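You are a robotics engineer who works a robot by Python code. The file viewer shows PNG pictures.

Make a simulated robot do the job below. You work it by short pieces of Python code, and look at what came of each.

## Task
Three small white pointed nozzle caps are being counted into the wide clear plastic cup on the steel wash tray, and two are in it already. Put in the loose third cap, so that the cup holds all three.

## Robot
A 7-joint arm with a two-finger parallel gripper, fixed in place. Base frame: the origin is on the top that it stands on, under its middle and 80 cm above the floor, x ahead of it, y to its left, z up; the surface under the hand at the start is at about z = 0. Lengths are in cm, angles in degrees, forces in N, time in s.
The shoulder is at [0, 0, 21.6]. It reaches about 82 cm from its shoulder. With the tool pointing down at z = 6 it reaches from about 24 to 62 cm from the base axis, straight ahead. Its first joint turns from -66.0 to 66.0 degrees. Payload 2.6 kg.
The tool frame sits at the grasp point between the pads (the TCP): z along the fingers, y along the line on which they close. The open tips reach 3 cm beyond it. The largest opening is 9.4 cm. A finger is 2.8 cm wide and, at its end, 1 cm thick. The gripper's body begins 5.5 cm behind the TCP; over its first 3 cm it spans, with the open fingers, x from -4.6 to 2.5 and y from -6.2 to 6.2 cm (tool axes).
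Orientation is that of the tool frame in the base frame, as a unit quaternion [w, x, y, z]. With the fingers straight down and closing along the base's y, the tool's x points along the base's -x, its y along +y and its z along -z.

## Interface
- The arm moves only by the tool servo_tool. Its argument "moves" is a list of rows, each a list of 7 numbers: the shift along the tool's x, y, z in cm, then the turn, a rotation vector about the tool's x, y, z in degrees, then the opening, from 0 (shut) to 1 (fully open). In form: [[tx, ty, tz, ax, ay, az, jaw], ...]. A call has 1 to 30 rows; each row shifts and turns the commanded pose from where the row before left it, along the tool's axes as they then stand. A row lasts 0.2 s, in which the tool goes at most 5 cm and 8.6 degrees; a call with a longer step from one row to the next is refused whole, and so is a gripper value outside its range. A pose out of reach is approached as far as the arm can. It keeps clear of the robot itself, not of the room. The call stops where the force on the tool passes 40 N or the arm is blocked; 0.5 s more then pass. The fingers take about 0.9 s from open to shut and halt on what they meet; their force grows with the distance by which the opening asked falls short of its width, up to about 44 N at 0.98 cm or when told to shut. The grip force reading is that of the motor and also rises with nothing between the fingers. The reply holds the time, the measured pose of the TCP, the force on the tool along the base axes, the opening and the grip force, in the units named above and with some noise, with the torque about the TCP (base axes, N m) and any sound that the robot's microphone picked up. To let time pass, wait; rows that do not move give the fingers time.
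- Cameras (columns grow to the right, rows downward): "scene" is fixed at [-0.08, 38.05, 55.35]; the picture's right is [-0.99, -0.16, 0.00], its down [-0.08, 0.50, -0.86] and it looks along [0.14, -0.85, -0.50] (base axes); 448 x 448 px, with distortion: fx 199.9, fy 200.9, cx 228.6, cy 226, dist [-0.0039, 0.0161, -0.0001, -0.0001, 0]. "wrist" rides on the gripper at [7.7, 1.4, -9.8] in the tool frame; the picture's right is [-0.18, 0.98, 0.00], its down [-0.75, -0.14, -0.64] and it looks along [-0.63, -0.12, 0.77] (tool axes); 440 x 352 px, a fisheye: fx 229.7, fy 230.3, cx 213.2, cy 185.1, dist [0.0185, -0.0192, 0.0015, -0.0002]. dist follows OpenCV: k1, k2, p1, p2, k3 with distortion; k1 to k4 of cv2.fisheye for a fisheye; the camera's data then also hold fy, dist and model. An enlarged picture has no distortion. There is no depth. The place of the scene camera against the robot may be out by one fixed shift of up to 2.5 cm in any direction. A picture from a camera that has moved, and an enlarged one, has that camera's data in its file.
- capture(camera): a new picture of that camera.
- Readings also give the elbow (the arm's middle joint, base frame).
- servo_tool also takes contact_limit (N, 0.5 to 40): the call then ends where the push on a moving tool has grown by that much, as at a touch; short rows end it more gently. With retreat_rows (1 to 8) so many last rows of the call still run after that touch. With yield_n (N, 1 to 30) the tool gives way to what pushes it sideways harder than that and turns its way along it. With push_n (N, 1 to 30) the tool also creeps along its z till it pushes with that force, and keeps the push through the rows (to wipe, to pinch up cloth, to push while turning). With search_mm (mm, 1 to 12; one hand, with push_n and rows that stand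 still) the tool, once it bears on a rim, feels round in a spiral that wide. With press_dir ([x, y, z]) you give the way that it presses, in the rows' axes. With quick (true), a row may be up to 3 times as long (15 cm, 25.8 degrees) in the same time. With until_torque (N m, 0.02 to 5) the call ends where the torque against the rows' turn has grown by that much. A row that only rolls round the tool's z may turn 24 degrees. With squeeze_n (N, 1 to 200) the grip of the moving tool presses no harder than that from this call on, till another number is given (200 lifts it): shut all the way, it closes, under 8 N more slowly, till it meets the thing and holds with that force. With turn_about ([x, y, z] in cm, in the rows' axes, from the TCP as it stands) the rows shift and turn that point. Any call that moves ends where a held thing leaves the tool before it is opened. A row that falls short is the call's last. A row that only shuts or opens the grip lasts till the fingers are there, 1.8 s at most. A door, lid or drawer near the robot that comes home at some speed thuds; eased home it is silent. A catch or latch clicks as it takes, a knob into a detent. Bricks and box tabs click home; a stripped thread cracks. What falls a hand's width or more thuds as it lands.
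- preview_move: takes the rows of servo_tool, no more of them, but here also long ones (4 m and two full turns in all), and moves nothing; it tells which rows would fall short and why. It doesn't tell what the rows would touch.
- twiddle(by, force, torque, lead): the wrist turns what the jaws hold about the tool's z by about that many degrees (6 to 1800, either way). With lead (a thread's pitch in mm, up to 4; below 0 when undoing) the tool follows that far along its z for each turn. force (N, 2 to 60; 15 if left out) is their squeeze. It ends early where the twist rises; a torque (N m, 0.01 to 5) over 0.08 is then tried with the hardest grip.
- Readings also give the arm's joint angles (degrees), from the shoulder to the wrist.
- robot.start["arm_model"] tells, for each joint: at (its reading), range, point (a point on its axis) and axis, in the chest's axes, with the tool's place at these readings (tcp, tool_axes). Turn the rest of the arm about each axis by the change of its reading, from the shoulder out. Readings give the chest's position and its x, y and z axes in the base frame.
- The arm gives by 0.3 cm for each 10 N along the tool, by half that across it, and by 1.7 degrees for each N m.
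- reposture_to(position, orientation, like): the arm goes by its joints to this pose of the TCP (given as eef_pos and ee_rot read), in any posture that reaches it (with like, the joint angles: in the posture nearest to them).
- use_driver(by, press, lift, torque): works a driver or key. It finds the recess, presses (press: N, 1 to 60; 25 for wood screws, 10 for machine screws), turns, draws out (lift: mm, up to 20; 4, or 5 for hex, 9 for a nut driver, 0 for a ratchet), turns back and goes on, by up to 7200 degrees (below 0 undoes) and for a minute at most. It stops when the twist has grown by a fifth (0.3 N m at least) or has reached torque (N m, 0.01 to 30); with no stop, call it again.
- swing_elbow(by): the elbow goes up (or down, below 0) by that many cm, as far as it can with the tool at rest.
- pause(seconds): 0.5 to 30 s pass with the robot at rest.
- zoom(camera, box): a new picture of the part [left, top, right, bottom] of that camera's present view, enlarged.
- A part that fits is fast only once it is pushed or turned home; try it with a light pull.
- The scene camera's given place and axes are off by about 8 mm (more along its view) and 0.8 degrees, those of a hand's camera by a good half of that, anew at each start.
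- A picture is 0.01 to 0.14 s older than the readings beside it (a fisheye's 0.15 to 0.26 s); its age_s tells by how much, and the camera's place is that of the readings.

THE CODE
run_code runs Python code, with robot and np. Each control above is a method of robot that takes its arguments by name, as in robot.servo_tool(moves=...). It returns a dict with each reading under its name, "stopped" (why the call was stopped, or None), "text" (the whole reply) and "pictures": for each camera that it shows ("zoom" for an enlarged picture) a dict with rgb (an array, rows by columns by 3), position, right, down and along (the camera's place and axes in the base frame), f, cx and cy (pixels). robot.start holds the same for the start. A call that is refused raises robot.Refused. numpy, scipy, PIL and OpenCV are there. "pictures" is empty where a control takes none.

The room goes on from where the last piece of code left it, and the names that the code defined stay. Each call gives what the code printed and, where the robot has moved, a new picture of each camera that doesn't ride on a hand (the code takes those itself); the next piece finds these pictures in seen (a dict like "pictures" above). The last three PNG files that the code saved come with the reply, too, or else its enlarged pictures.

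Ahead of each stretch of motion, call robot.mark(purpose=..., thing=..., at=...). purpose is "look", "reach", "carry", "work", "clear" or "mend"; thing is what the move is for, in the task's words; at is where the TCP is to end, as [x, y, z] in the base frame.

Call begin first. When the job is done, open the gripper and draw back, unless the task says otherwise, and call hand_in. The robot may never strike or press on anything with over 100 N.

Request:
begin()

```text
The code runs in /workdir/runs/start0.
clock: 0.0
eef_pos: [26.51, -33.53, 32.62]
ee_rot: [0.0, 0.0, 1.0, 0.0]
ft_force: [-1.2, 0.4, -0.6]
moment: [0.01, -0.04, 0.03]
width: 9.39
grasp_force: 0.1
joint angles: [49.1, 16.9, -3.3, 74.4, -33.5, 107.8, -86.7]
elbow: [7.64, -8.85, 50.52]
chest position: [0.0, -0.08, 21.65]
chest axes: [[1.0, 0.0, 0.0], [0.0, 1.0, 0.0], [0.0, 0.0, 1.0]]
at 0 s; pictures: scene
```

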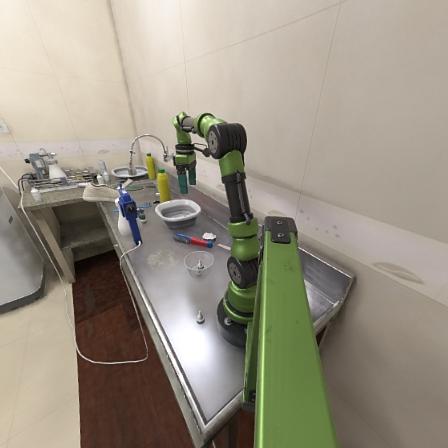

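```python
from PIL import Image
import cv2
print({k:(v if k not in ('pictures',) else list(v.keys())) for k,v in robot.start.items()})
def save(p,name,s=1):
    im=Image.fromarray(p['rgb'])
    if s!=1: im=im.resize((int(im.width*s),int(im.height*s)),Image.LANCZOS)
    im.save(name)
def meta(p): return {k:v for k,v in p.items() if k!='rgb'}
z1=robot.zoom(camera='scene',box=[130,190,290,350])['pictures']['zoom']; save(z1,'z1.png',2); print(meta(z1),z1['rgb'].shape)
w0=robot.capture(camera='wrist')['pictures']['wrist']; save(w0,'w0.png',2); print(meta(w0))
s0=robot.capture(camera='scene')['pictures']['scene']; save(s0,'s0.png',2); print(meta(s0))
```

```text
{'stopped': None, 'text': 'clock: 0.0\neef_pos: [26.51, -33.53, 32.62]\nee_rot: [0.0, 0.0, 1.0, 0.0]\nft_force: [-1.2, 0.4, -0.6]\nmoment: [0.01, -0.04, 0.03]\nwidth: 9.39\ngrasp_force: 0.1\njoint angles: [49.1, 16.9, -3.3, 74.4, -33.5, 107.8, -86.7]\nelbow: [7.64, -8.85, 50.52]\nchest position: [0.0, -0.08, 21.65]\nchest axes: [[1.0, 0.0, 0.0], [0.0, 1.0, 0.0], [0.0, 0.0, 1.0]]', 'clock': 0.0, 'eef_pos': [26.51, -33.53, 32.62], 'ee_rot': [0.0, 0.0, 1.0, 0.0], 'ft_force': [-1.2, 0.4, -0.6], 'moment': [0.01, -0.04, 0.03], 'width': 9.39, 'grasp_force': 0.1, 'joint angles': [49.1, 16.9, -3.3, 74.4, -33.5, 107.8, -86.7], 'elbow': [7.64, -8.85, 50.52], 'chest position': [0.0, -0.08, 21.65], 'chest axes': [[1.0, 0.0, 0.0], [0.0, 1.0, 0.0], [0.0, 0.0, 1.0]], 'pictures': ['scene', 'wrist'], 'arm_model': {'at': [49.11, 16.86, -3.3, 74.36, -33.49, 107.81, -86.73], 'range': [[-64.0, 64.0], [-84.0, 118.0], [-147.0, 147.0], [2.0, 147.0], [-164.0, 164.0], [-164.0, 164.0], [-172.0, 172.0]], 'point': [[0.0, 0.0, -11.6], [0.0, 0.0, 0.0], [1.77, -2.04, 8.9], [7.5, -8.91, 28.86], [13.64, -16.77, 31.44], [26.54, -33.44, 31.0], [26.54, -33.44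, 24.5]], 'axis': [[0.0, 0.0, -1.0], [0.756, 0.6546, 0.0], [0.1899, -0.2192, 0.957], [0.7907, 0.612, -0.0167], [0.6116, -0.7909, -0.0208], [0.8646, 0.0493, -0.5001], [0.0001, 0.0, -1.0]], 'slides': [False, False, False, False, False, False, False], 'tcp': [26.54, -33.44, 11.0], 'tool_axes': [[-1.0, 0.0, -0.0001], [0.0, 1.0, 0.0], [0.0001, 0.0, -1.0]]}}
{'position': array([-0.08, 38.05, 55.35]), 'right': array([-0.9874, -0.1584,  0.    ]), 'down': array([-0.0797,  0.4965, -0.8644]), 'along': array([ 0.1369, -0.8535, -0.5028]), 'f': 559.8, 'cx': 275.8, 'cy': 101.4, 'age_s': 0.03} (448, 448, 3)
{'position': array([ 18.89, -32.02,  42.31]), 'right': array([0.1852, 0.9827, 0.    ]), 'down': array([ 0.7537, -0.142 ,  0.6417]), 'along': array([ 0.6306, -0.1188, -0.767 ]), 'f': 229.7, 'cx': 213.2, 'cy': 185.1, 'fy': 230.3, 'dist': array([ 0.0185, -0.0192,  0.0015, -0.0002]), 'model': 'fisheye', 'age_s': 0.172}
{'position': array([-0.08, 38.05, 55.35]), 'right': array([-0.9874, -0.1584,  0.    ]), 'down': array([-0.0797,  0.4965, -0.8644]), 'along': array([ 0.1369, -0.8535, -0.5028]), 'f': 199.9, 'cx': 228.6, 'cy': 226.0, 'fy': 200.9, 'dist': array([-0.0039,  0.0161, -0.0001, -0.0001,  0.    ]), 'model': 'radial', 'age_s': 0.03}
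at 0 s; pictures: z1.png, w0.png, s0.png
```

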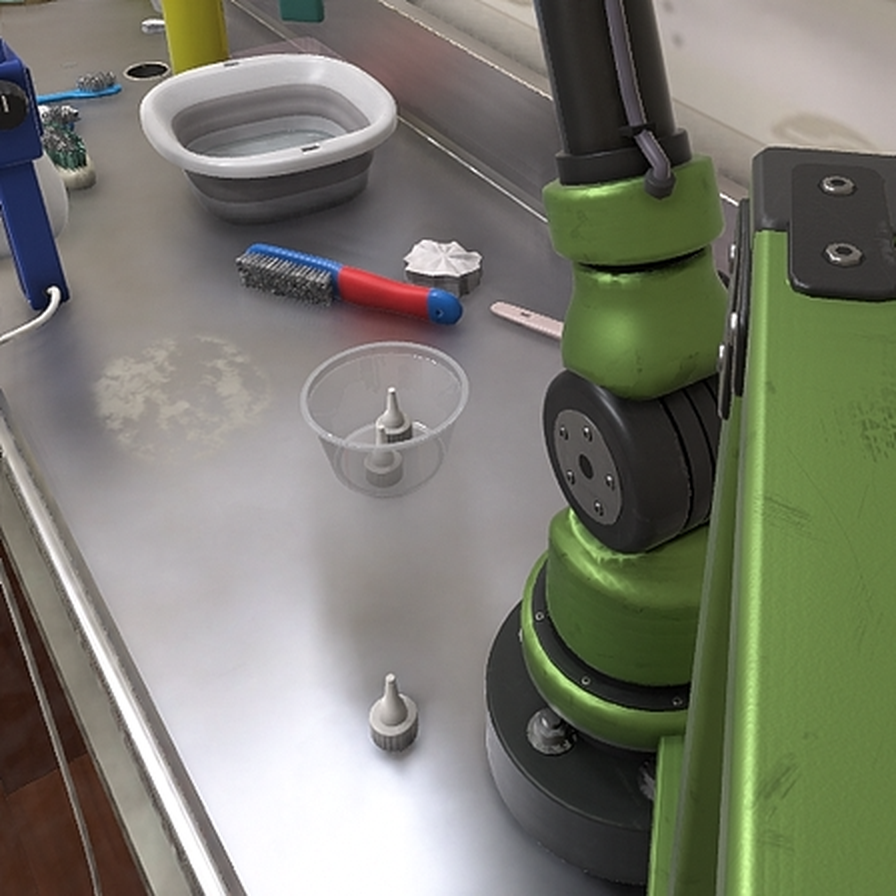

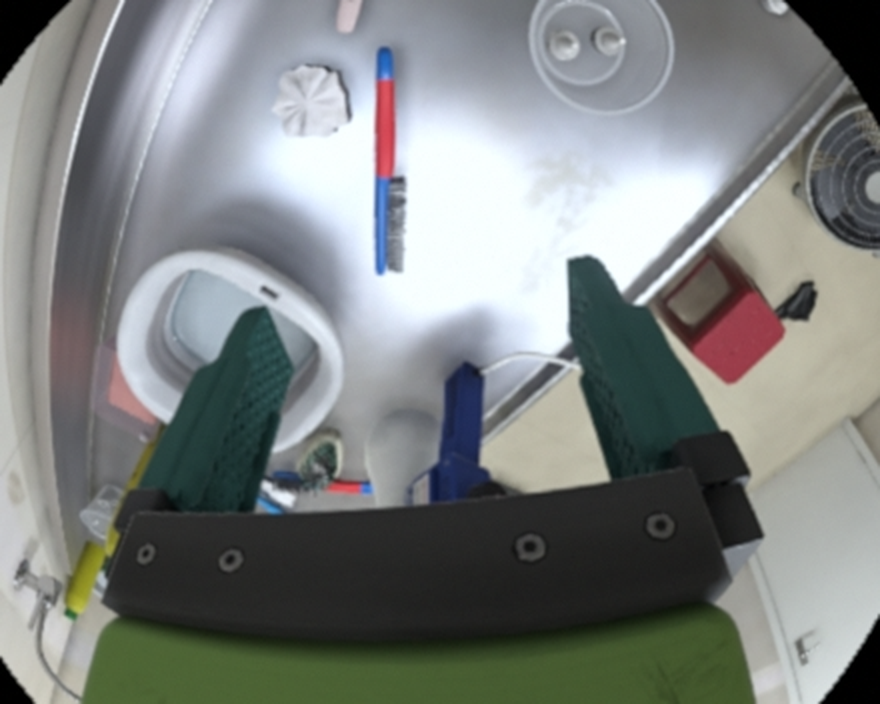

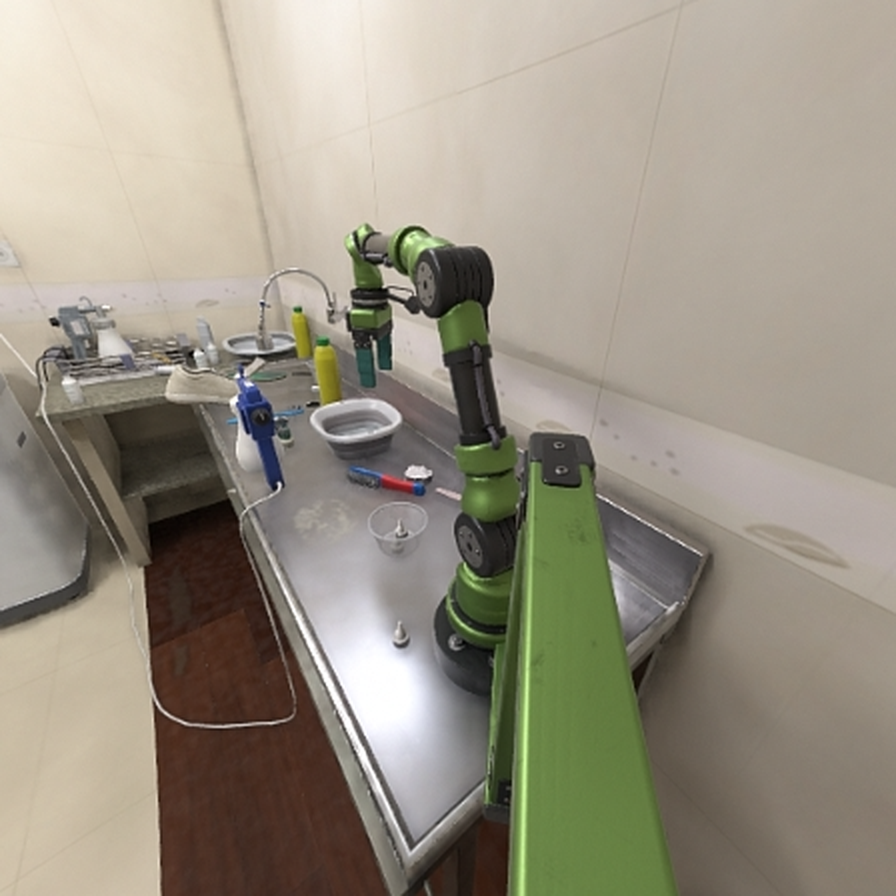

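```python
def ray(p,u,v):
    m=p.get('model')
    f=p['f']; fy=p.get('fy',f)
    K=np.array([[f,0,p['cx']],[0,fy,p['cy']],[0,0,1.]])
    pt=np.array([[[u,v]]],float)
    if m=='fisheye': x,y=cv2.fisheye.undistortPoints(pt,K,np.array(p['dist']))[0,0]
    elif m: x,y=cv2.undistortPoints(pt,K,np.array(p['dist']))[0,0]
    else: x,y=(u-p['cx'])/f,(v-p['cy'])/fy
    d=x*np.array(p['right'])+y*np.array(p['down'])+np.array(p['along'])
    return np.array(p['position']),d/np.linalg.norm(d)
def onz(p,u,v,z=0):
    o,d=ray(p,u,v); return o+d*(z-o[2])/d[2]
def proj(p,P):
    P=np.atleast_2d(np.array(P,float))-np.array(p['position'])
    c=np.stack([P@np.array(p['right']),P@np.array(p['down']),P@np.array(p['along'])],1)
    m=p.get('model'); f=p['f']; fy=p.get('fy',f)
    K=np.array([[f,0,p['cx']],[0,fy,p['cy']],[0,0,1.]])
    if m=='fisheye': return cv2.fisheye.projectPoints(c[None],np.zeros(3),np.zeros(3),K,np.array(p['dist']))[0][0]
    if m: return cv2.projectPoints(c,np.zeros(3),np.zeros(3),K,np.array(p['dist']))[0][:,0]
    return np.stack([f*c[:,0]/c[:,2]+p['cx'],fy*c[:,1]/c[:,2]+p['cy']],1)
def tri(rs):
    A=np.zeros((3,3));b=np.zeros(3)
    for o,d in rs:
        M=np.eye(3)-np.outer(d,d);A+=M;b+=M@o
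    P=np.linalg.solve(A,b)
    return P,[float(np.linalg.norm(np.cross(P-o,d))) for o,d in rs]
np.set_printoptions(precision=2,suppress=True)
print('cap',onz(z1,394/2,735/2),'cup',onz(z1,388/2,458/2))
print('wrist cup',onz(w0,584/2,42/2),'cap',onz(w0,775/2,3/2))
zc=robot.zoom(camera='scene',box=[165,280,240,355])['pictures']['zoom']; save(zc,'zc.png',2)
zu=robot.zoom(camera='scene',box=[162,226,237,301])['pictures']['zoom']; save(zu,'zu.png',2)
zw=robot.zoom(camera='wrist',box=[255,0,345,72])['pictures']['zoom']; save(zw,'zw.png',2)
print(meta(zc),meta(zu),meta(zw))
```

```text
cap [14.34  1.99  0.  ] cup [ 20.72 -18.67   0.  ]
wrist cup [ 19.82 -18.28   0.  ] cap [13.86  3.82  0.  ]
{'position': array([-0.08, 38.05, 55.35]), 'right': array([-0.99, -0.16,  0.  ]), 'down': array([-0.08,  0.5 , -0.86]), 'along': array([ 0.14, -0.85, -0.5 ]), 'f': 1194.4, 'cx': 379.9, 'cy': -319.9, 'age_s': 0.03} {'position': array([-0.08, 38.05, 55.35]), 'right': array([-0.99, -0.16,  0.  ]), 'down': array([-0.08,  0.5 , -0.86]), 'along': array([ 0.14, -0.85, -0.5 ]), 'f': 1194.4, 'cx': 397.7, 'cy': 0.9, 'age_s': 0.03} {'position': array([ 18.89, -32.02,  42.31]), 'right': array([0.19, 0.98, 0.  ]), 'down': array([ 0.75, -0.14,  0.64]), 'along': array([ 0.63, -0.12, -0.77]), 'f': 635.9, 'cx': -123.1, 'cy': 782.5, 'age_s': 0.172}
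at 0 s; pictures: zc.png, zu.png, zw.png
```

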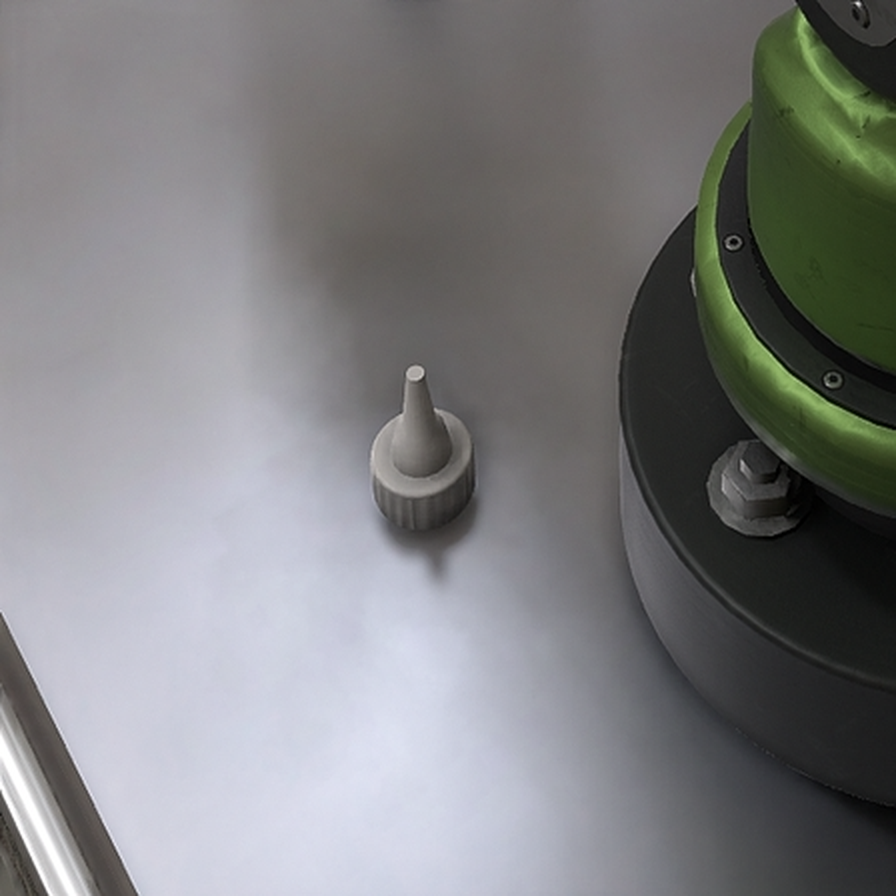

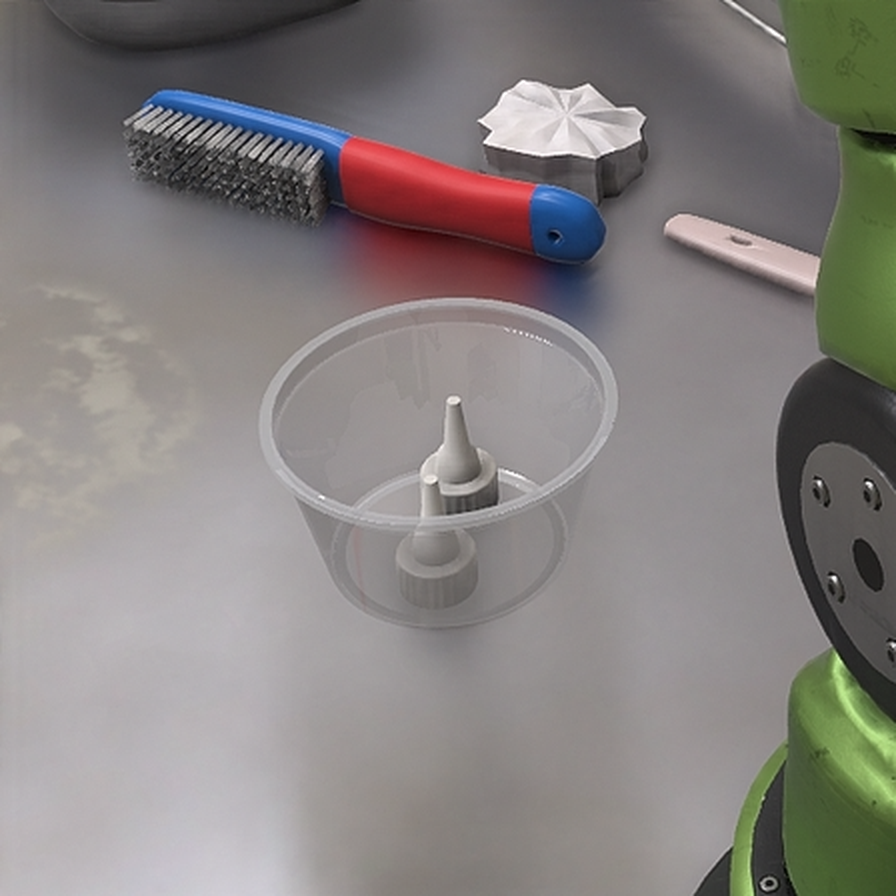

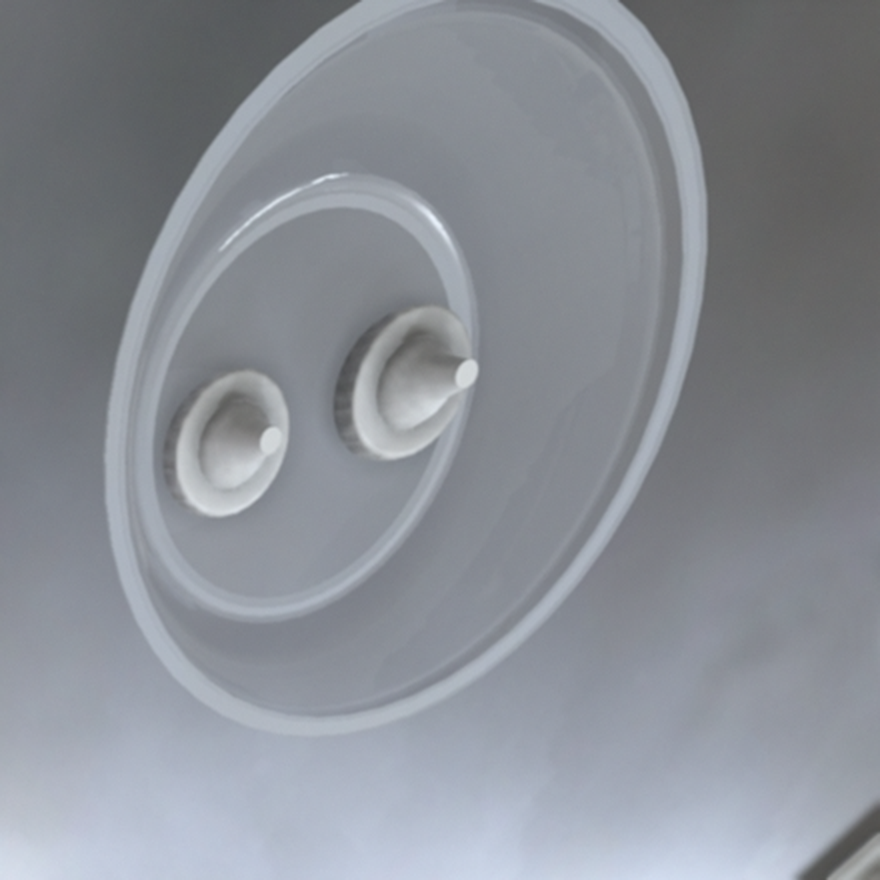

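```python
from scipy.optimize import least_squares
print(zw['rgb'].shape)
tA=tri([ray(zu,454/2,401/2),ray(zw,270/2,440/2)]);tB=tri([ray(zu,431/2,480/2),ray(zw,466/2,373/2)]);print(tA,tB)
def circ(p,pts,z,s=2):
    P=np.array([onz(p,u/s,v/s,z)[:2] for u,v in pts])
    r=least_squares(lambda c:np.linalg.norm(P-c[:2],axis=1)-c[2],[*P.mean(0),3]);return r.x,np.abs(r.fun).max()
rim_s=[(260,425),(290,355),(360,313),(450,297),(540,311),(600,355),(618,405),(590,470),(520,514),(420,531),(330,515),(278,475)]
rim_w=[(104,450),(130,310),(200,160),(300,45),(625,0),(685,100),(707,240),(685,400),(620,530),(520,650),(400,722),(320,736),(220,710),(140,620)]
for z in (5,6,6.5,7,7.5,8): print(z,circ(zu,rim_s,z),circ(zw,rim_w,z))
bot_w=[(138,470),(165,350),(220,250),(340,174),(430,203),(478,320),(465,430),(410,530),(330,603),(260,622),(180,585)]
for z in (0,0.3,0.6):print('bot',circ(zw,bot_w,z))
# loose cap
top=[(371,455),(380,430),(400,414),(445,412),(465,428),(474,455),(460,485),(420,498),(385,485)]
for z in (1.2,1.5,1.8): print(circ(zc,top,z))
print('bottom',circ(zc,[(373,492),(385,518),(420,531),(455,520),(476,492)],0))
for z in (4,4.5,5,5.5): print(onz(zc,415.5/2,373/2,z))
zw2=robot.zoom(camera='wrist',box=[350,0,424,59])['pictures']['zoom']; save(zw2,'zw2.png',2)
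print(meta(zw2))
```

```text
(440, 440, 3)
(array([ 20.3 , -20.5 ,   4.71]), [0.3234307969728399, 0.3234307969728465]) (array([ 19.92, -16.49,   4.88]), [0.27728134410852556, 0.2772813441085213])
5 (array([ 20.89, -19.79,   5.83]), np.float64(0.15554174679899724)) (array([ 19.86, -18.05,   6.15]), np.float64(0.10980358551190861))
6 (array([ 20.48, -18.65,   5.71]), np.float64(0.1524525362406095)) (array([ 19.83, -18.43,   5.98]), np.float64(0.10686057867565335))
6.5 (array([ 20.27, -18.07,   5.65]), np.float64(0.15090793115704937)) (array([ 19.82, -18.61,   5.9 ]), np.float64(0.10538907532827935))
7 (array([ 20.06, -17.5 ,   5.6 ]), np.float64(0.14936332585263745)) (array([ 19.81, -18.8 ,   5.82]), np.float64(0.10391757183175798))
7.5 (array([ 19.85, -16.92,   5.54]), np.float64(0.14781872052995126)) (array([ 19.79, -18.99,   5.74]), np.float64(0.10244606846945103))
8 (array([ 19.64, -16.35,   5.48]), np.float64(0.14627411553280734)) (array([ 19.78, -19.18,   5.66]), np.float64(0.1009745650385998))
bot (array([ 19.85, -18.33,   4.03]), np.float64(0.12266188668714495))
bot (array([ 19.84, -18.42,   4.  ]), np.float64(0.12179214984421227))
bot (array([ 19.84, -18.52,   3.98]), np.float64(0.12092241303523865))
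(array([14.38,  1.63,  1.28]), np.float64(0.0892763410996038))
(array([14.3 ,  1.83,  1.28]), np.float64(0.08878173525989386))
(array([14.22,  2.04,  1.27]), np.float64(0.08828712957239149))
bottom (array([14.38,  1.63,  1.33]), np.float64(0.0067899487128952885))
[14.42  1.42  4.  ]
[14.28  1.77  4.5 ]
[14.14  2.13  5.  ]
[13.99  2.49  5.5 ]
{'position': array([ 18.89, -32.02,  42.31]), 'right': array([0.19, 0.98, 0.  ]), 'down': array([ 0.75, -0.14,  0.64]), 'along': array([ 0.63, -0.12, -0.77]), 'f': 305.6, 'cx': -215.6, 'cy': 655.2, 'age_s': 0.172}
at 0 s; pictures: zw2.png
```

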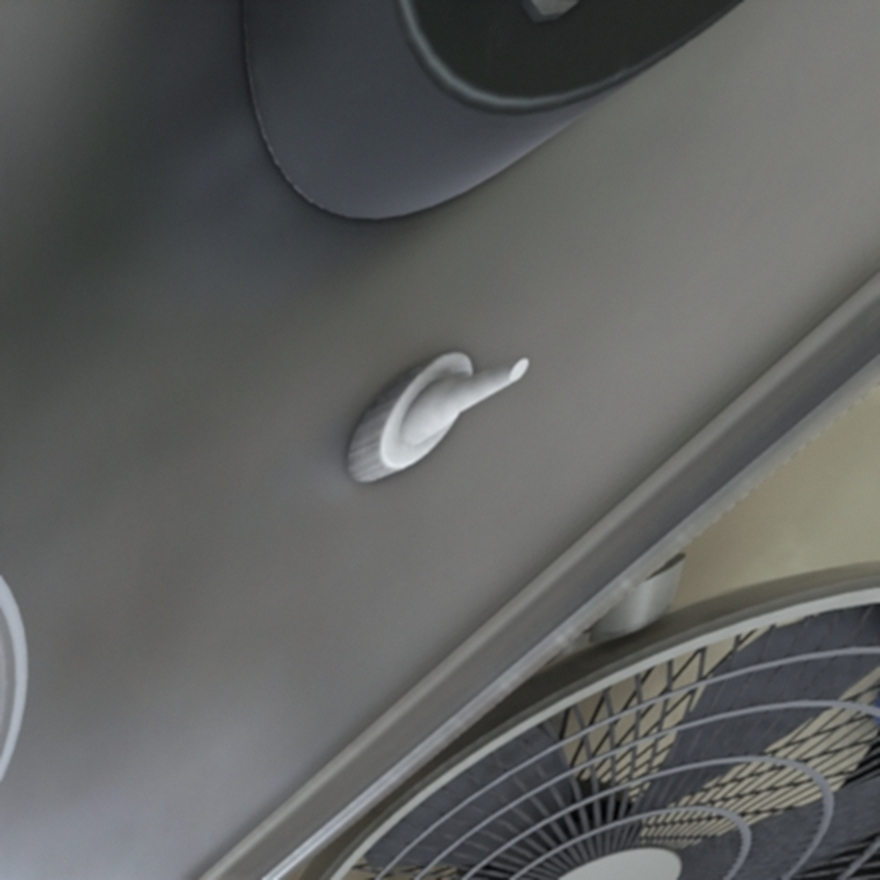

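```python
print(tri([ray(zc,415.5/2,373/2),ray(zw2,519/2,370/2)]))
zf1=robot.zoom(camera='wrist',box=[50,140,200,260])['pictures']['zoom']; save(zf1,'zf1.png',2)
zf2=robot.zoom(camera='wrist',box=[240,115,400,245])['pictures']['zoom']; save(zf2,'zf2.png',2)
zf3=robot.zoom(camera='scene',box=[155,135,220,200])['pictures']['zoom']; save(zf3,'zf3.png',2)
from scipy.spatial.transform import Rotation as Rot, Slerp
def q2R(q): return Rot.from_quat([q[1],q[2],q[3],q[0]]).as_matrix()
R0=np.diag([-1.,1,-1])
def Rt(yaw,tilt,roll=0):
    # wrist leans toward azimuth yaw by tilt
    return Rot.from_euler('z',yaw,degrees=True).as_matrix()@Rot.from_euler('y',tilt,degrees=True).as_matrix()@R0@Rot.from_euler('z',roll,degrees=True).as_matrix()
def row(p,R,p2,R2,j):
    return [*map(float,R.T@(np.array(p2)-p)),*map(float,Rot.from_matrix(R.T@R2).as_rotvec(degrees=True)),float(j)]
p0=np.array(robot.start['eef_pos'])
for t in (15,20,22,24,26,28,30,35):
    R=Rt(6.5,t); g=np.array([14.0,1.6,3.3]); p=g-R[:,2]*2.5
    pa=p+np.array([2,0,8])
    r=robot.preview_move(moves=[row(p0,R0,pa,R,.4),row(pa,R,p,R,.4)])
    print(t,p,r['text'])
```

```text
(array([13.92,  2.34,  5.32]), [0.12309655958161723, 0.12309655958161578])
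15 [14.64  1.67  5.71] would fall short: row 2 (row 2: joint 4 at its end (1 is at the shoulder); short by 5.3 cm and 0.0 degrees; no clear posture reaches the last pose from here; it does with the tool turned by [-11.0, 9.0, 3.0] degrees about the base axes)
20 [14.85  1.7   5.65] would fall short: row 2 (row 2: joint 4 at its end (1 is at the shoulder); short by 2.1 cm and 0.0 degrees; no clear posture reaches the last pose from here; it does with the tool turned by [-11.0, 9.0, 4.0] degrees about the base axes)
22 [14.93  1.71  5.62] every row is in reach
24 [15.01  1.72  5.58] every row is in reach
26 [15.09  1.72  5.55] every row is in reach
28 [15.17  1.73  5.51] every row is in reach
30 [15.24  1.74  5.47] every row is in reach
35 [15.42  1.76  5.35] every row is in reach
at 0 s; pictures: scene, zf1.png, zf2.png, zf3.png
```

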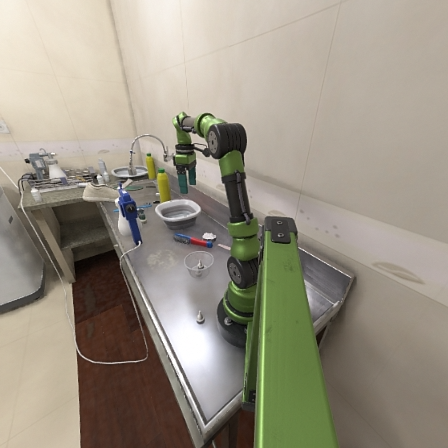

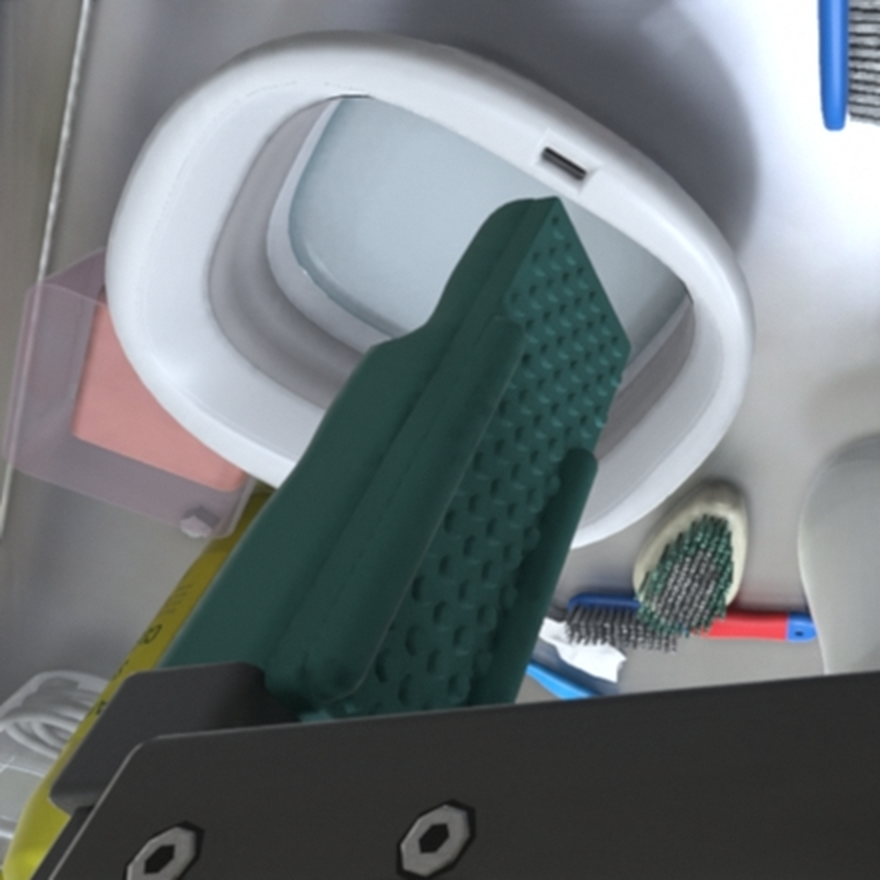

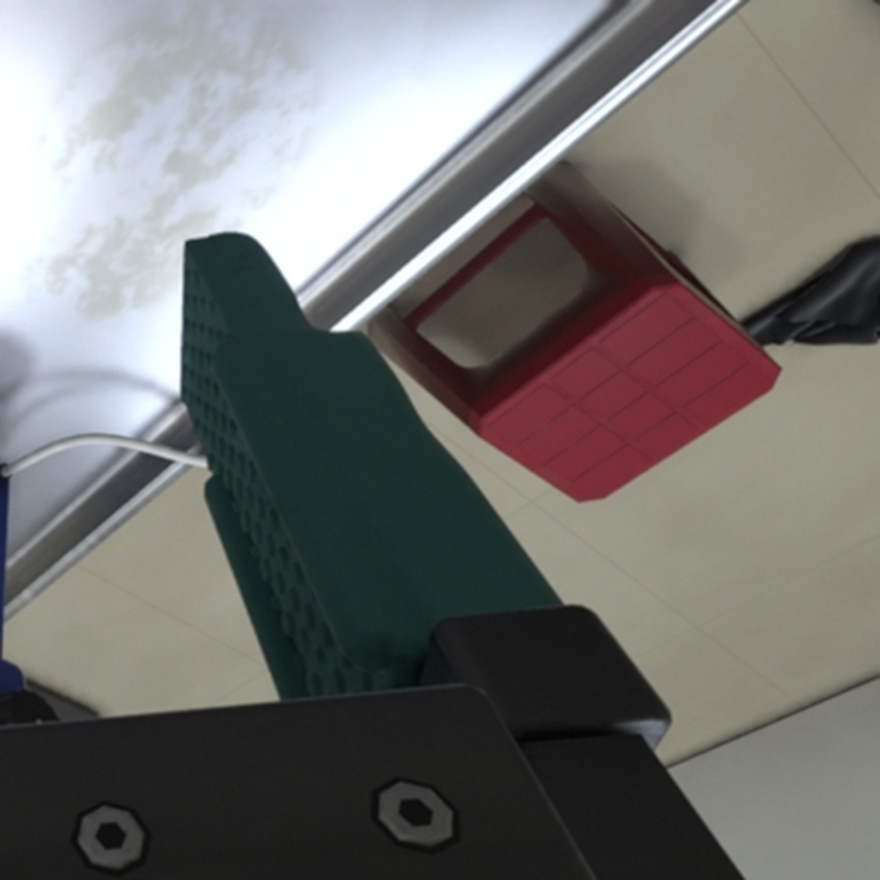

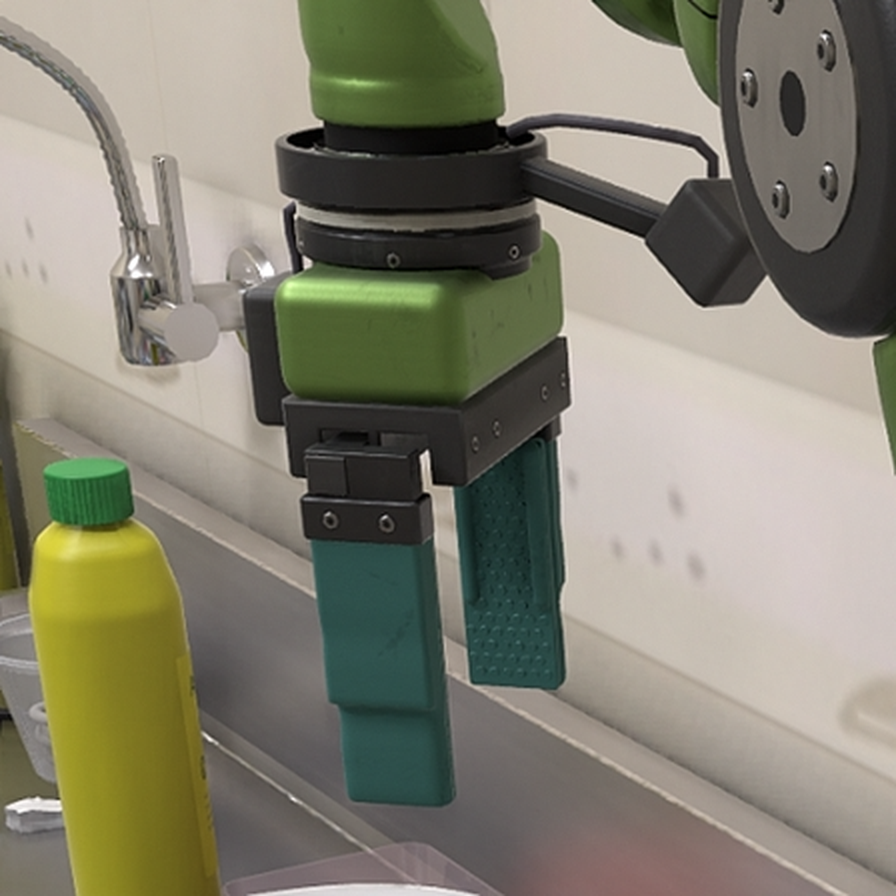

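```python
def totool(p,u,v,axis,val,pp=p0,R=R0):
    o,d=ray(p,u,v); o=R.T@(o-pp); d=R.T@d
    return o+d*(val-o[axis])/d[axis]
print('cam in tool',R0.T@(zf1['position']-p0))
print('L inner corners',totool(zf1,556/2,197/2,1,-4.7),totool(zf1,631/2,350/2,1,-4.7))
print('R inner corners',totool(zf2,185/2,240/2,1,4.7),totool(zf2,182/2,400/2,1,4.7))
print('L z=3',totool(zf1,556/2,197/2,2,3),totool(zf1,631/2,350/2,2,3))
print('R z=3',totool(zf2,185/2,240/2,2,3),totool(zf2,182/2,400/2,2,3))
for u,v in [(185,240),(235,232),(258,242),(310,325),(362,334),(395,375),(425,430),(455,460),(560,603),(590,608),(670,715),(218,350),(345,655)]:
    print((u,v),totool(zf2,u/2,v/2,0,1.4))
for u,v in [(556,197),(510,202),(490,218),(425,325),(372,348),(320,415),(280,485),(160,665)]:
    print((u,v),totool(zf1,u/2,v/2,0,1.4))
# scene check
for t in [(1.4,5.5,3),(-1.4,5.5,3),(1.4,-4.7,3),(-1.4,-4.7,3)]:
    print(t,proj(zf3,p0+R0@np.array(t))*2)
am=robot.start['arm_model']; CH=np.array(robot.start['chest position'])
def fk(q):
    R=np.eye(3);t=np.zeros(3);pts=[]
    for i in range(7):
        a=np.array(am['axis'][i]);a=a/np.linalg.norm(a);c=np.array(am['point'][i])
        pts.append(R@c+t+CH)
        Ri=Rot.from_rotvec(a*np.radians(q[i]-am['at'][i])).as_matrix()
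        t=t+R@(c-Ri@c);R=R@Ri
    return R@np.array(am['tcp'])+t+CH,R@np.array(am['tool_axes']).T,np.array(pts)
print(fk(am['at']))
zc2=robot.zoom(camera='scene',box=[188,305,212,329])['pictures']['zoom']; save(zc2,'zc2.png',2);print(meta(zc2))
```

```text
cam in tool [ 7.62  1.51 -9.69]
L inner corners [ 1.47 -4.7   1.99] [-1.15 -4.7   1.98]
R inner corners [0.88 4.7  2.89] [-2.11  4.7   2.86]
L z=3 [ 0.94 -5.24  3.  ] [-1.92 -5.24  3.  ]
R z=3 [0.82 4.73 3.  ] [-2.22  4.74  3.  ]
(185, 240) [1.4  4.45 1.92]
(235, 232) [1.4  5.13 1.91]
(258, 242) [1.4  5.32 1.52]
(310, 325) [ 1.4   5.26 -0.61]
(362, 334) [ 1.4   5.72 -0.95]
(395, 375) [ 1.4   5.73 -1.78]
(425, 430) [ 1.4   5.63 -2.71]
(455, 460) [ 1.4   5.69 -3.19]
(560, 603) [ 1.4   5.67 -4.96]
(590, 608) [ 1.4   5.85 -5.04]
(670, 715) [ 1.4   5.83 -6.01]
(218, 350) [ 1.4   4.16 -0.83]
(345, 655) [ 1.4   3.95 -5.22]
(556, 197) [ 1.4  -4.77  2.12]
(510, 202) [ 1.4  -5.44  2.2 ]
(490, 218) [ 1.4  -5.6   1.86]
(425, 325) [ 1.4  -5.61 -0.37]
(372, 348) [ 1.4  -6.13 -0.66]
(320, 415) [ 1.4  -6.24 -1.73]
(280, 485) [ 1.4  -6.17 -2.73]
(160, 665) [ 1.4  -6.2  -4.72]
(1.4, 5.5, 3) [[468.85 773.68]]
(-1.4, 5.5, 3) [[367.66 767.78]]
(1.4, -4.7, 3) [[581.66 653.39]]
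(-1.4, -4.7, 3) [[490.7  648.68]]
(array([ 26.54, -33.52,  32.65]), array([[-1.,  0.,  0.],
       [ 0.,  1.,  0.],
       [-0.,  0., -1.]]), array([[  0.  ,  -0.08,  10.05],
       [  0.  ,  -0.08,  21.65],
       [  1.77,  -2.12,  30.55],
       [  7.5 ,  -8.99,  50.51],
       [ 13.64, -16.85,  53.09],
       [ 26.54, -33.52,  52.65],
       [ 26.54, -33.52,  46.15]]))
{'position': array([-0.08, 38.05, 55.35]), 'right': array([-0.99, -0.16,  0.  ]), 'down': array([-0.08,  0.5 , -0.86]), 'along': array([ 0.14, -0.85, -0.5 ]), 'f': 3194.1, 'cx': 680.9, 'cy': -1222.5, 'age_s': 0.03}
at 0 s; pictures: zc2.png
```

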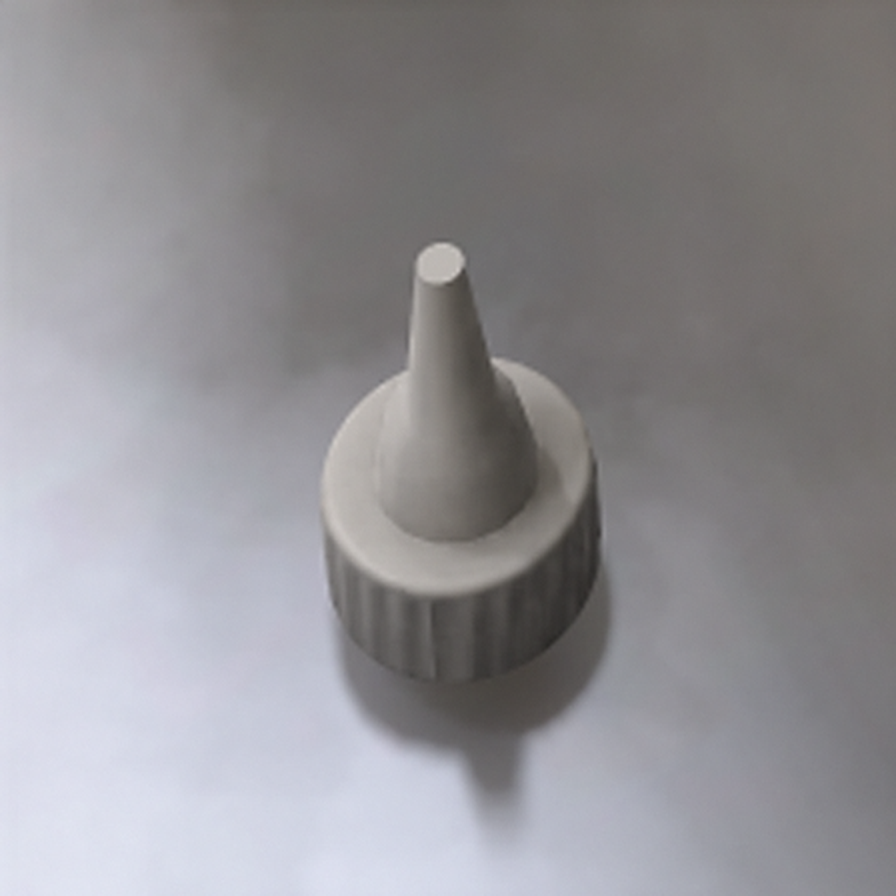

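```python
def finger_pts(op):
    P=[]
    for s in (-1,1):
        for z in np.arange(3,-5.6,-0.25):
            th=1.0 if z>0.4 else 1.5
            for x in np.linspace(-1.4,1.4,11):
                P+= [(x,s*op/2,z),(x,s*(op/2+th),z)]
            for y in np.linspace(0,th,5)[1:-1]:
                P+= [(-1.4,s*(op/2+y),z),(1.4,s*(op/2+y),z)]
    return np.array(P)
prof=np.array([(1.33,z) for z in np.linspace(0,1.3,7)]+[(r,1.35) for r in np.linspace(1.3,.8,4)]+[(np.interp(z,[1.35,2,2.7,4.45],[.78,.68,.42,.23]),z) for z in np.linspace(1.35,4.45,17)]+[(0,4.45)])
def capdist(P,c,z0=0.2):
    r=np.linalg.norm(P[:,:2]-c,axis=1);z=P[:,2]-z0
    d=np.sqrt((r[:,None]-prof[:,0])**2+(z[:,None]-prof[:,1])**2).min(1)
    ins=(z<4.45)&(r<np.interp(z,[0,1.3,1.35,2,2.7,4.45],[1.33,1.33,.78,.68,.42,.23]))
    return np.where(ins,-d,d).min()
def cupdist(P,c):
    r=np.linalg.norm(P[:,:2]-c,axis=1);z=P[:,2]
    return np.where(z<6.4,(np.interp(z,[0,6.4],[3.75,5.35])-r)*.97,np.hypot(np.maximum(5.35-r,0),z-6.4)).min()
FP=finger_pts(1.5)
CUP=np.array([19.84,-18.42])
CA=onz(zw,270/2,440/2,4.6)[:2];CB=onz(zw,466/2,373/2,4.6)[:2];print(CA-CUP,CB-CUP)
def clear(c,az,t,x0,h):
    R=Rt(az,t);p=np.array([*c,h+.2])-R@np.array([x0,0,3])
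    P=FP@R.T+p
    return np.array([capdist(P,CA),capdist(P,CB),cupdist(P,CUP)])
n=np.array([(CB-CA)[1],-(CB-CA)[0]]);n/=np.linalg.norm(n)
for side in (1,-1):
    c=(CA+CB)/2+side*n*2.1
    print('side',side,c,np.linalg.norm(c-CA),np.linalg.norm(c-CUP))
    for az in (10,-20,-40,-60,-75,-85,-100,-115):
        print(az,[clear(c,az,24,x0,2.7) for x0 in (-0.7,-0.3,0.2)])
```

```text
[ 0.15 -2.14] [-0.18  1.96]
side 1 [ 21.92 -18.34] 2.938221356868589 2.0809770512283197
10 [array([0.08, 0.17, 0.27]), array([ 0.39,  0.27, -0.09]), array([ 0.82,  0.57, -0.56])]
-20 [array([0.63, 0.52, 0.13]), array([ 0.62,  0.86, -0.22]), array([ 0.63,  1.3 , -0.68])]
-40 [array([0.72, 0.92, 0.04]), array([ 0.72,  1.22, -0.28]), array([ 0.71,  1.61, -0.69])]
-60 [array([0.52, 0.51, 0.1 ]), array([ 0.41,  0.85, -0.18]), array([ 0.42,  1.29, -0.55])]
-75 [array([0.46, 0.16, 0.21]), array([ 0.33,  0.5 , -0.01]), array([ 0.11,  0.93, -0.34])]
-85 [array([0.38, 0.08, 0.31]), array([0.14, 0.28, 0.12]), array([ 0.03,  0.66, -0.15])]
-100 [array([0.68, 0.45, 0.22]), array([0.28, 0.46, 0.36]), array([-0.14,  0.51,  0.15])]
-115 [array([0.97, 0.7 , 0.08]), array([0.57, 0.71, 0.25]), array([0.11, 0.71, 0.44])]
side -1 [ 17.73 -18.68] 2.9382213568685835 2.1227271410368647
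10 [array([0.37, 0.47, 0.24]), array([0.23, 0.1 , 0.52]), array([-0.08, -0.19,  0.86])]
-20 [array([0.91, 0.52, 0.01]), array([0.52, 0.38, 0.25]), array([0.09, 0.37, 0.54])]
-40 [array([ 1.25,  0.7 , -0.03]), array([0.92, 0.7 , 0.18]), array([0.6 , 0.7 , 0.42])]
-60 [array([0.9 , 0.65, 0.07]), array([0.51, 0.66, 0.24]), array([0.08, 0.66, 0.37])]
-75 [array([0.57, 0.35, 0.24]), array([0.17, 0.35, 0.26]), array([-0.22,  0.51,  0.02])]
-85 [array([0.38, 0.09, 0.28]), array([0.13, 0.27, 0.09]), array([-0.1 ,  0.64, -0.17])]
-100 [array([0.52, 0.28, 0.13]), array([ 0.31,  0.62, -0.1 ]), array([ 0.16,  1.05, -0.45])]
-115 [array([0.54, 0.58, 0.03]), array([ 0.51,  0.92, -0.25]), array([ 0.5 ,  1.36, -0.63])]
at 0 s; pictures: none, as the robot has not moved
```

```python
from scipy.interpolate import CubicSpline
cmd={'p':p0.copy(),'R':R0.copy(),'j':1.0}
def path(ways,n,j=None,frm=None):
    # ways: list of (p,R); smooth spline with eased timing
    c=frm or cmd
    P=np.array([c['p']]+[w[0] for w in ways],float);Rs=[c['R']]+[w[1] for w in ways]
    s=np.r_[0,np.cumsum(np.linalg.norm(np.diff(P,axis=0),axis=1)+1e-6)];s/=s[-1]
    cs=CubicSpline(s,P,bc_type='natural');sl=Slerp(s,Rot.from_matrix(Rs))
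    j=c['j'] if j is None else j
    rows=[];p,R=c['p'],c['R'];pts=[]
    for i in range(1,n+1):
        u=i/n;u=min(1,0.75*(3*u*u-2*u**3)+0.25*u)
        p2=cs(u);R2=sl(u).as_matrix()
        rows.append(row(p,R,p2,R2,c['j']+(j-c['j'])*u));p,R=p2,R2;pts.append(p2)
    return rows,{'p':p,'R':R,'j':j},np.array(pts)
def go(ways,n,j=None,**kw):
    global cmd,last
    rows,c,pts=path(ways,n,j)
    pv=robot.preview_move(moves=rows)['text']
    if 'every row is in reach' not in pv: print('NOT MOVED',pv);return None
    last=robot.servo_tool(moves=rows,**kw)
    cmd=c
    if last['stopped']: cmd={'p':np.array(last['eef_pos']),'R':q2R(last['ee_rot']),'j':c['j']}
    print(last['text']);return last
pm=np.array([22.5,-17.5,19.5]);Rm=Rt(3,12)
pp=np.array([16.8,1.9,10.5]);Rp=Rt(6.5,24)
r1,c1,_=path([(pm,Rm)],8,.7);r2,c2,_=path([(pp,Rp)],9,.4,frm=c1)
print(robot.preview_move(moves=r1+r2)['text'])
robot.mark(purpose='reach',thing='loose third nozzle cap',at=list(map(float,pp)))
rm=go([(pm,Rm)],8,.7)
w1=robot.capture(camera='wrist')['pictures']['wrist']; save(w1,'w1.png',2)
def zoomat(pic,P,h,name,cam='wrist'):
    u,v=proj(pic,P)[0];W,H=pic['rgb'].shape[1],pic['rgb'].shape[0]
    l=int(np.clip(u-h,0,W-2*h));t=int(np.clip(v-h,0,H-2*h))
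    z=robot.zoom(camera=cam,box=[l,t,l+2*h,t+2*h])['pictures']['zoom'];save(z,name,2);return z
z1u=zoomat(w1,[*CUP,4],60,'z1u.png');z1c=zoomat(w1,[14,1.6,2],30,'z1c.png')
```

```text
every row is in reach
clock: 2.4
eef_pos: [22.66, -17.51, 19.33]
ee_rot: [-0.106, -0.026, 0.994, -0.004]
ft_force: [0.1, 0.4, 0.4]
moment: [0.03, 0.02, 0.0]
width: 6.51
grasp_force: 0.1
joint angles: [36.2, 1.9, 3.7, 119.0, -31.3, 82.0, -55.7]
elbow: [3.21, -2.29, 52.62]
joints allow a turn about the tool's z of: [220.0, -110.0]
chest position: [0.0, -0.08, 21.65]
chest axes: [[1.0, 0.0, 0.0], [0.0, 1.0, 0.0], [0.0, 0.0, 1.0]]
at 2 s; pictures: scene, w1.png, z1u.png, z1c.png
```

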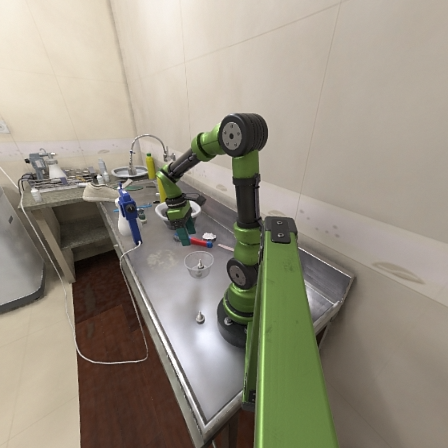

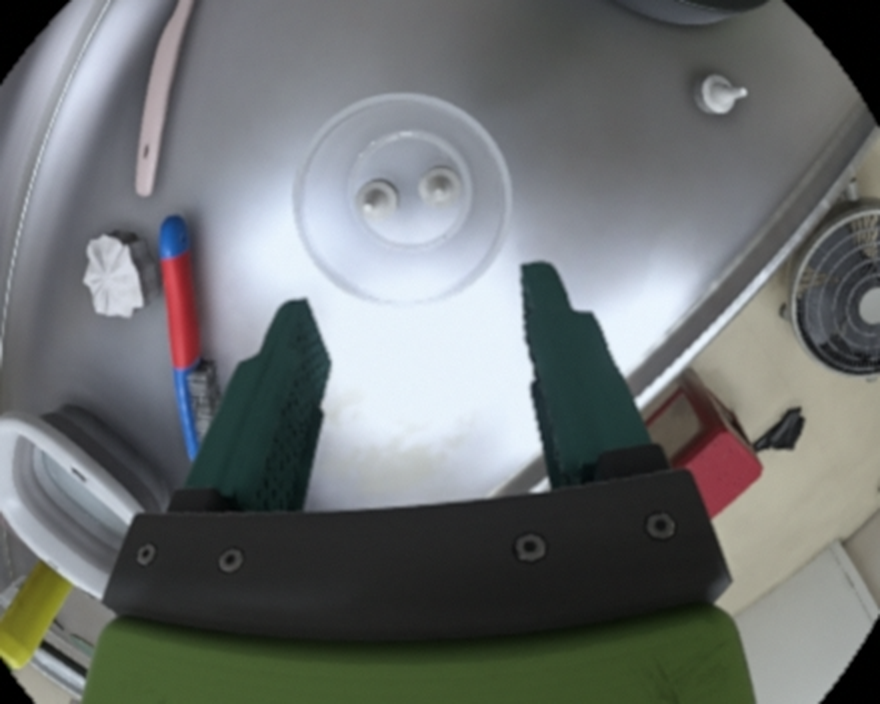

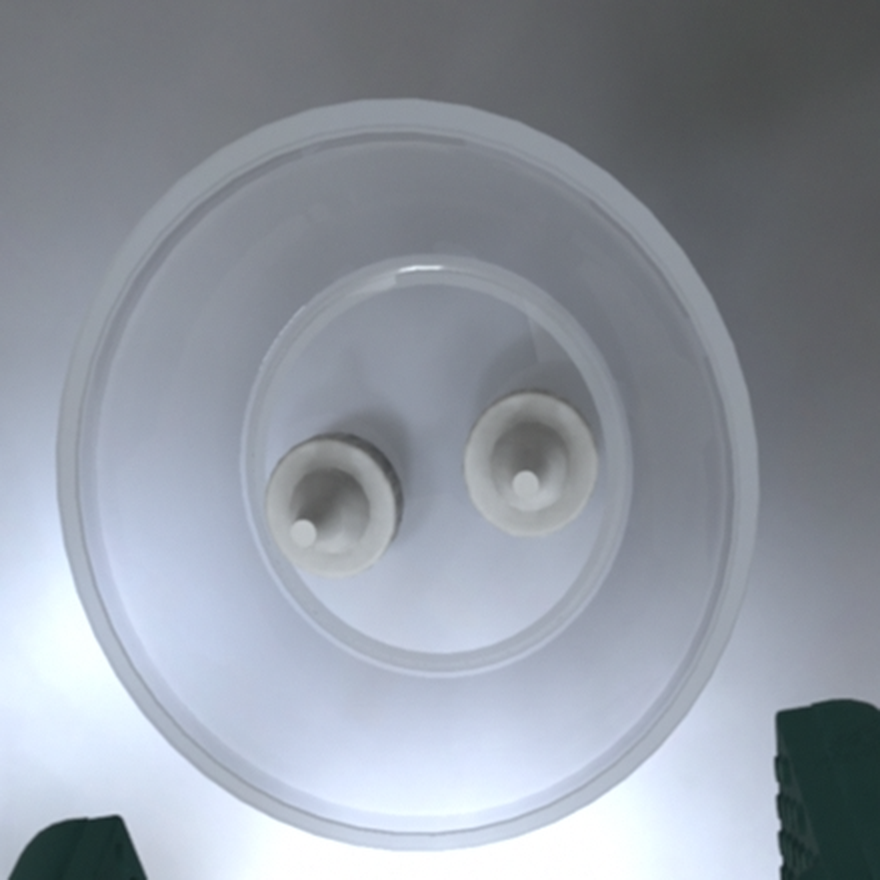

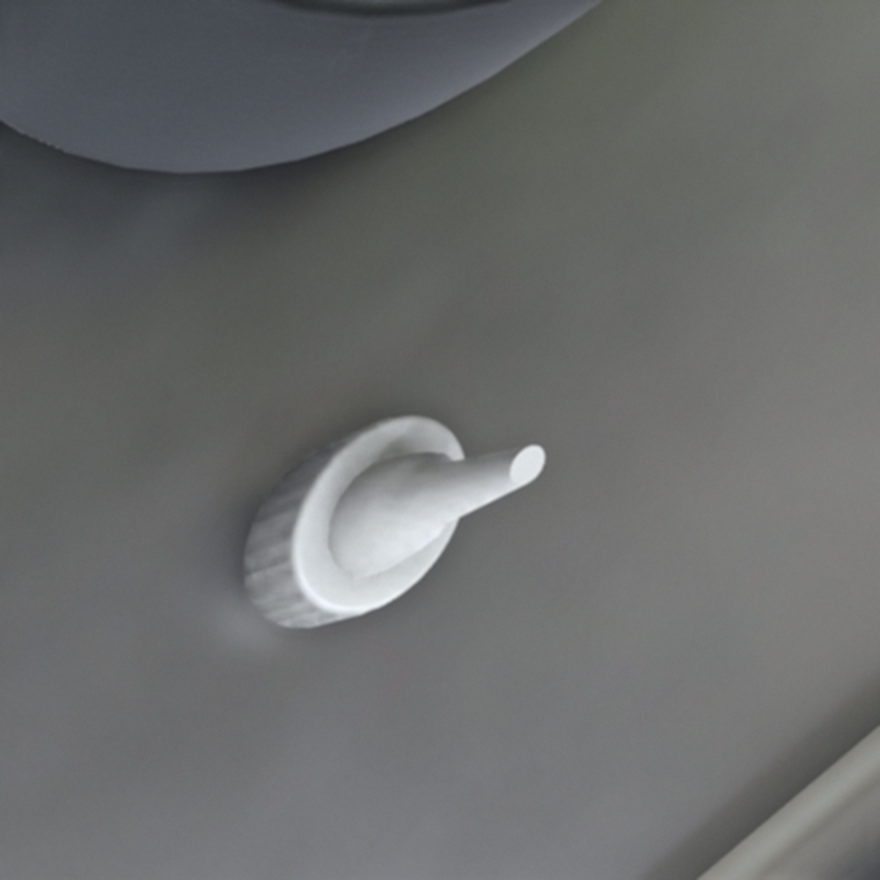

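```python
print(tri([ray(z1u,304/2,532/2),ray(zw,270/2,440/2)]),tri([ray(z1u,526/2,484/2),ray(zw,466/2,373/2)]),tri([ray(z1c,528/2,464/2),ray(zw2,519/2,370/2)]),tri([ray(z1c,528/2,464/2),ray(zc,415.5/2,373/2)]))
z1f=robot.zoom(camera='wrist',box=[125,90,305,270])['pictures']['zoom']
s1f=zoomat(s0,rm['eef_pos'],30,'s1f.png','scene')
rp=go([(pp,Rp)],9,.4)
w2=robot.capture(camera='wrist')['pictures']['wrist']; save(w2,'w2.png',2)
z2c=zoomat(w2,[15,1.8,4],70,'z2c.png')
s2c=zoomat(s0,[15,1.8,7],37,'s2c.png','scene')
```

```text
(array([ 19.89, -20.84,   5.47]), [0.08418870319494043, 0.08418870319494436]) (array([ 19.56, -16.91,   5.65]), [0.08003268547487183, 0.08003268547487562]) (array([14.04,  0.38,  7.39]), [0.04512943481565327, 0.04512943481565358]) (array([13.9 ,  2.13,  5.06]), [0.2172986513431498, 0.21729865134315207])
clock: 4.5
eef_pos: [16.77, 2.08, 10.46]
ee_rot: [-0.208, -0.056, 0.976, -0.011]
ft_force: [-0.7, 0.8, -0.1]
moment: [0.0, 0.0, 0.02]
width: 3.9
grasp_force: 0.0
joint angles: [15.2, 3.8, 22.4, 140.8, -20.5, 70.3, -17.6]
elbow: [4.55, -0.3, 52.28]
joints allow a turn about the tool's z of: [190.0, -150.0]
chest position: [0.0, -0.08, 21.65]
chest axes: [[1.0, 0.0, 0.0], [0.0, 1.0, 0.0], [0.0, 0.0, 1.0]]
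at 5 s; pictures: scene, w2.png, z2c.png, s2c.png
```

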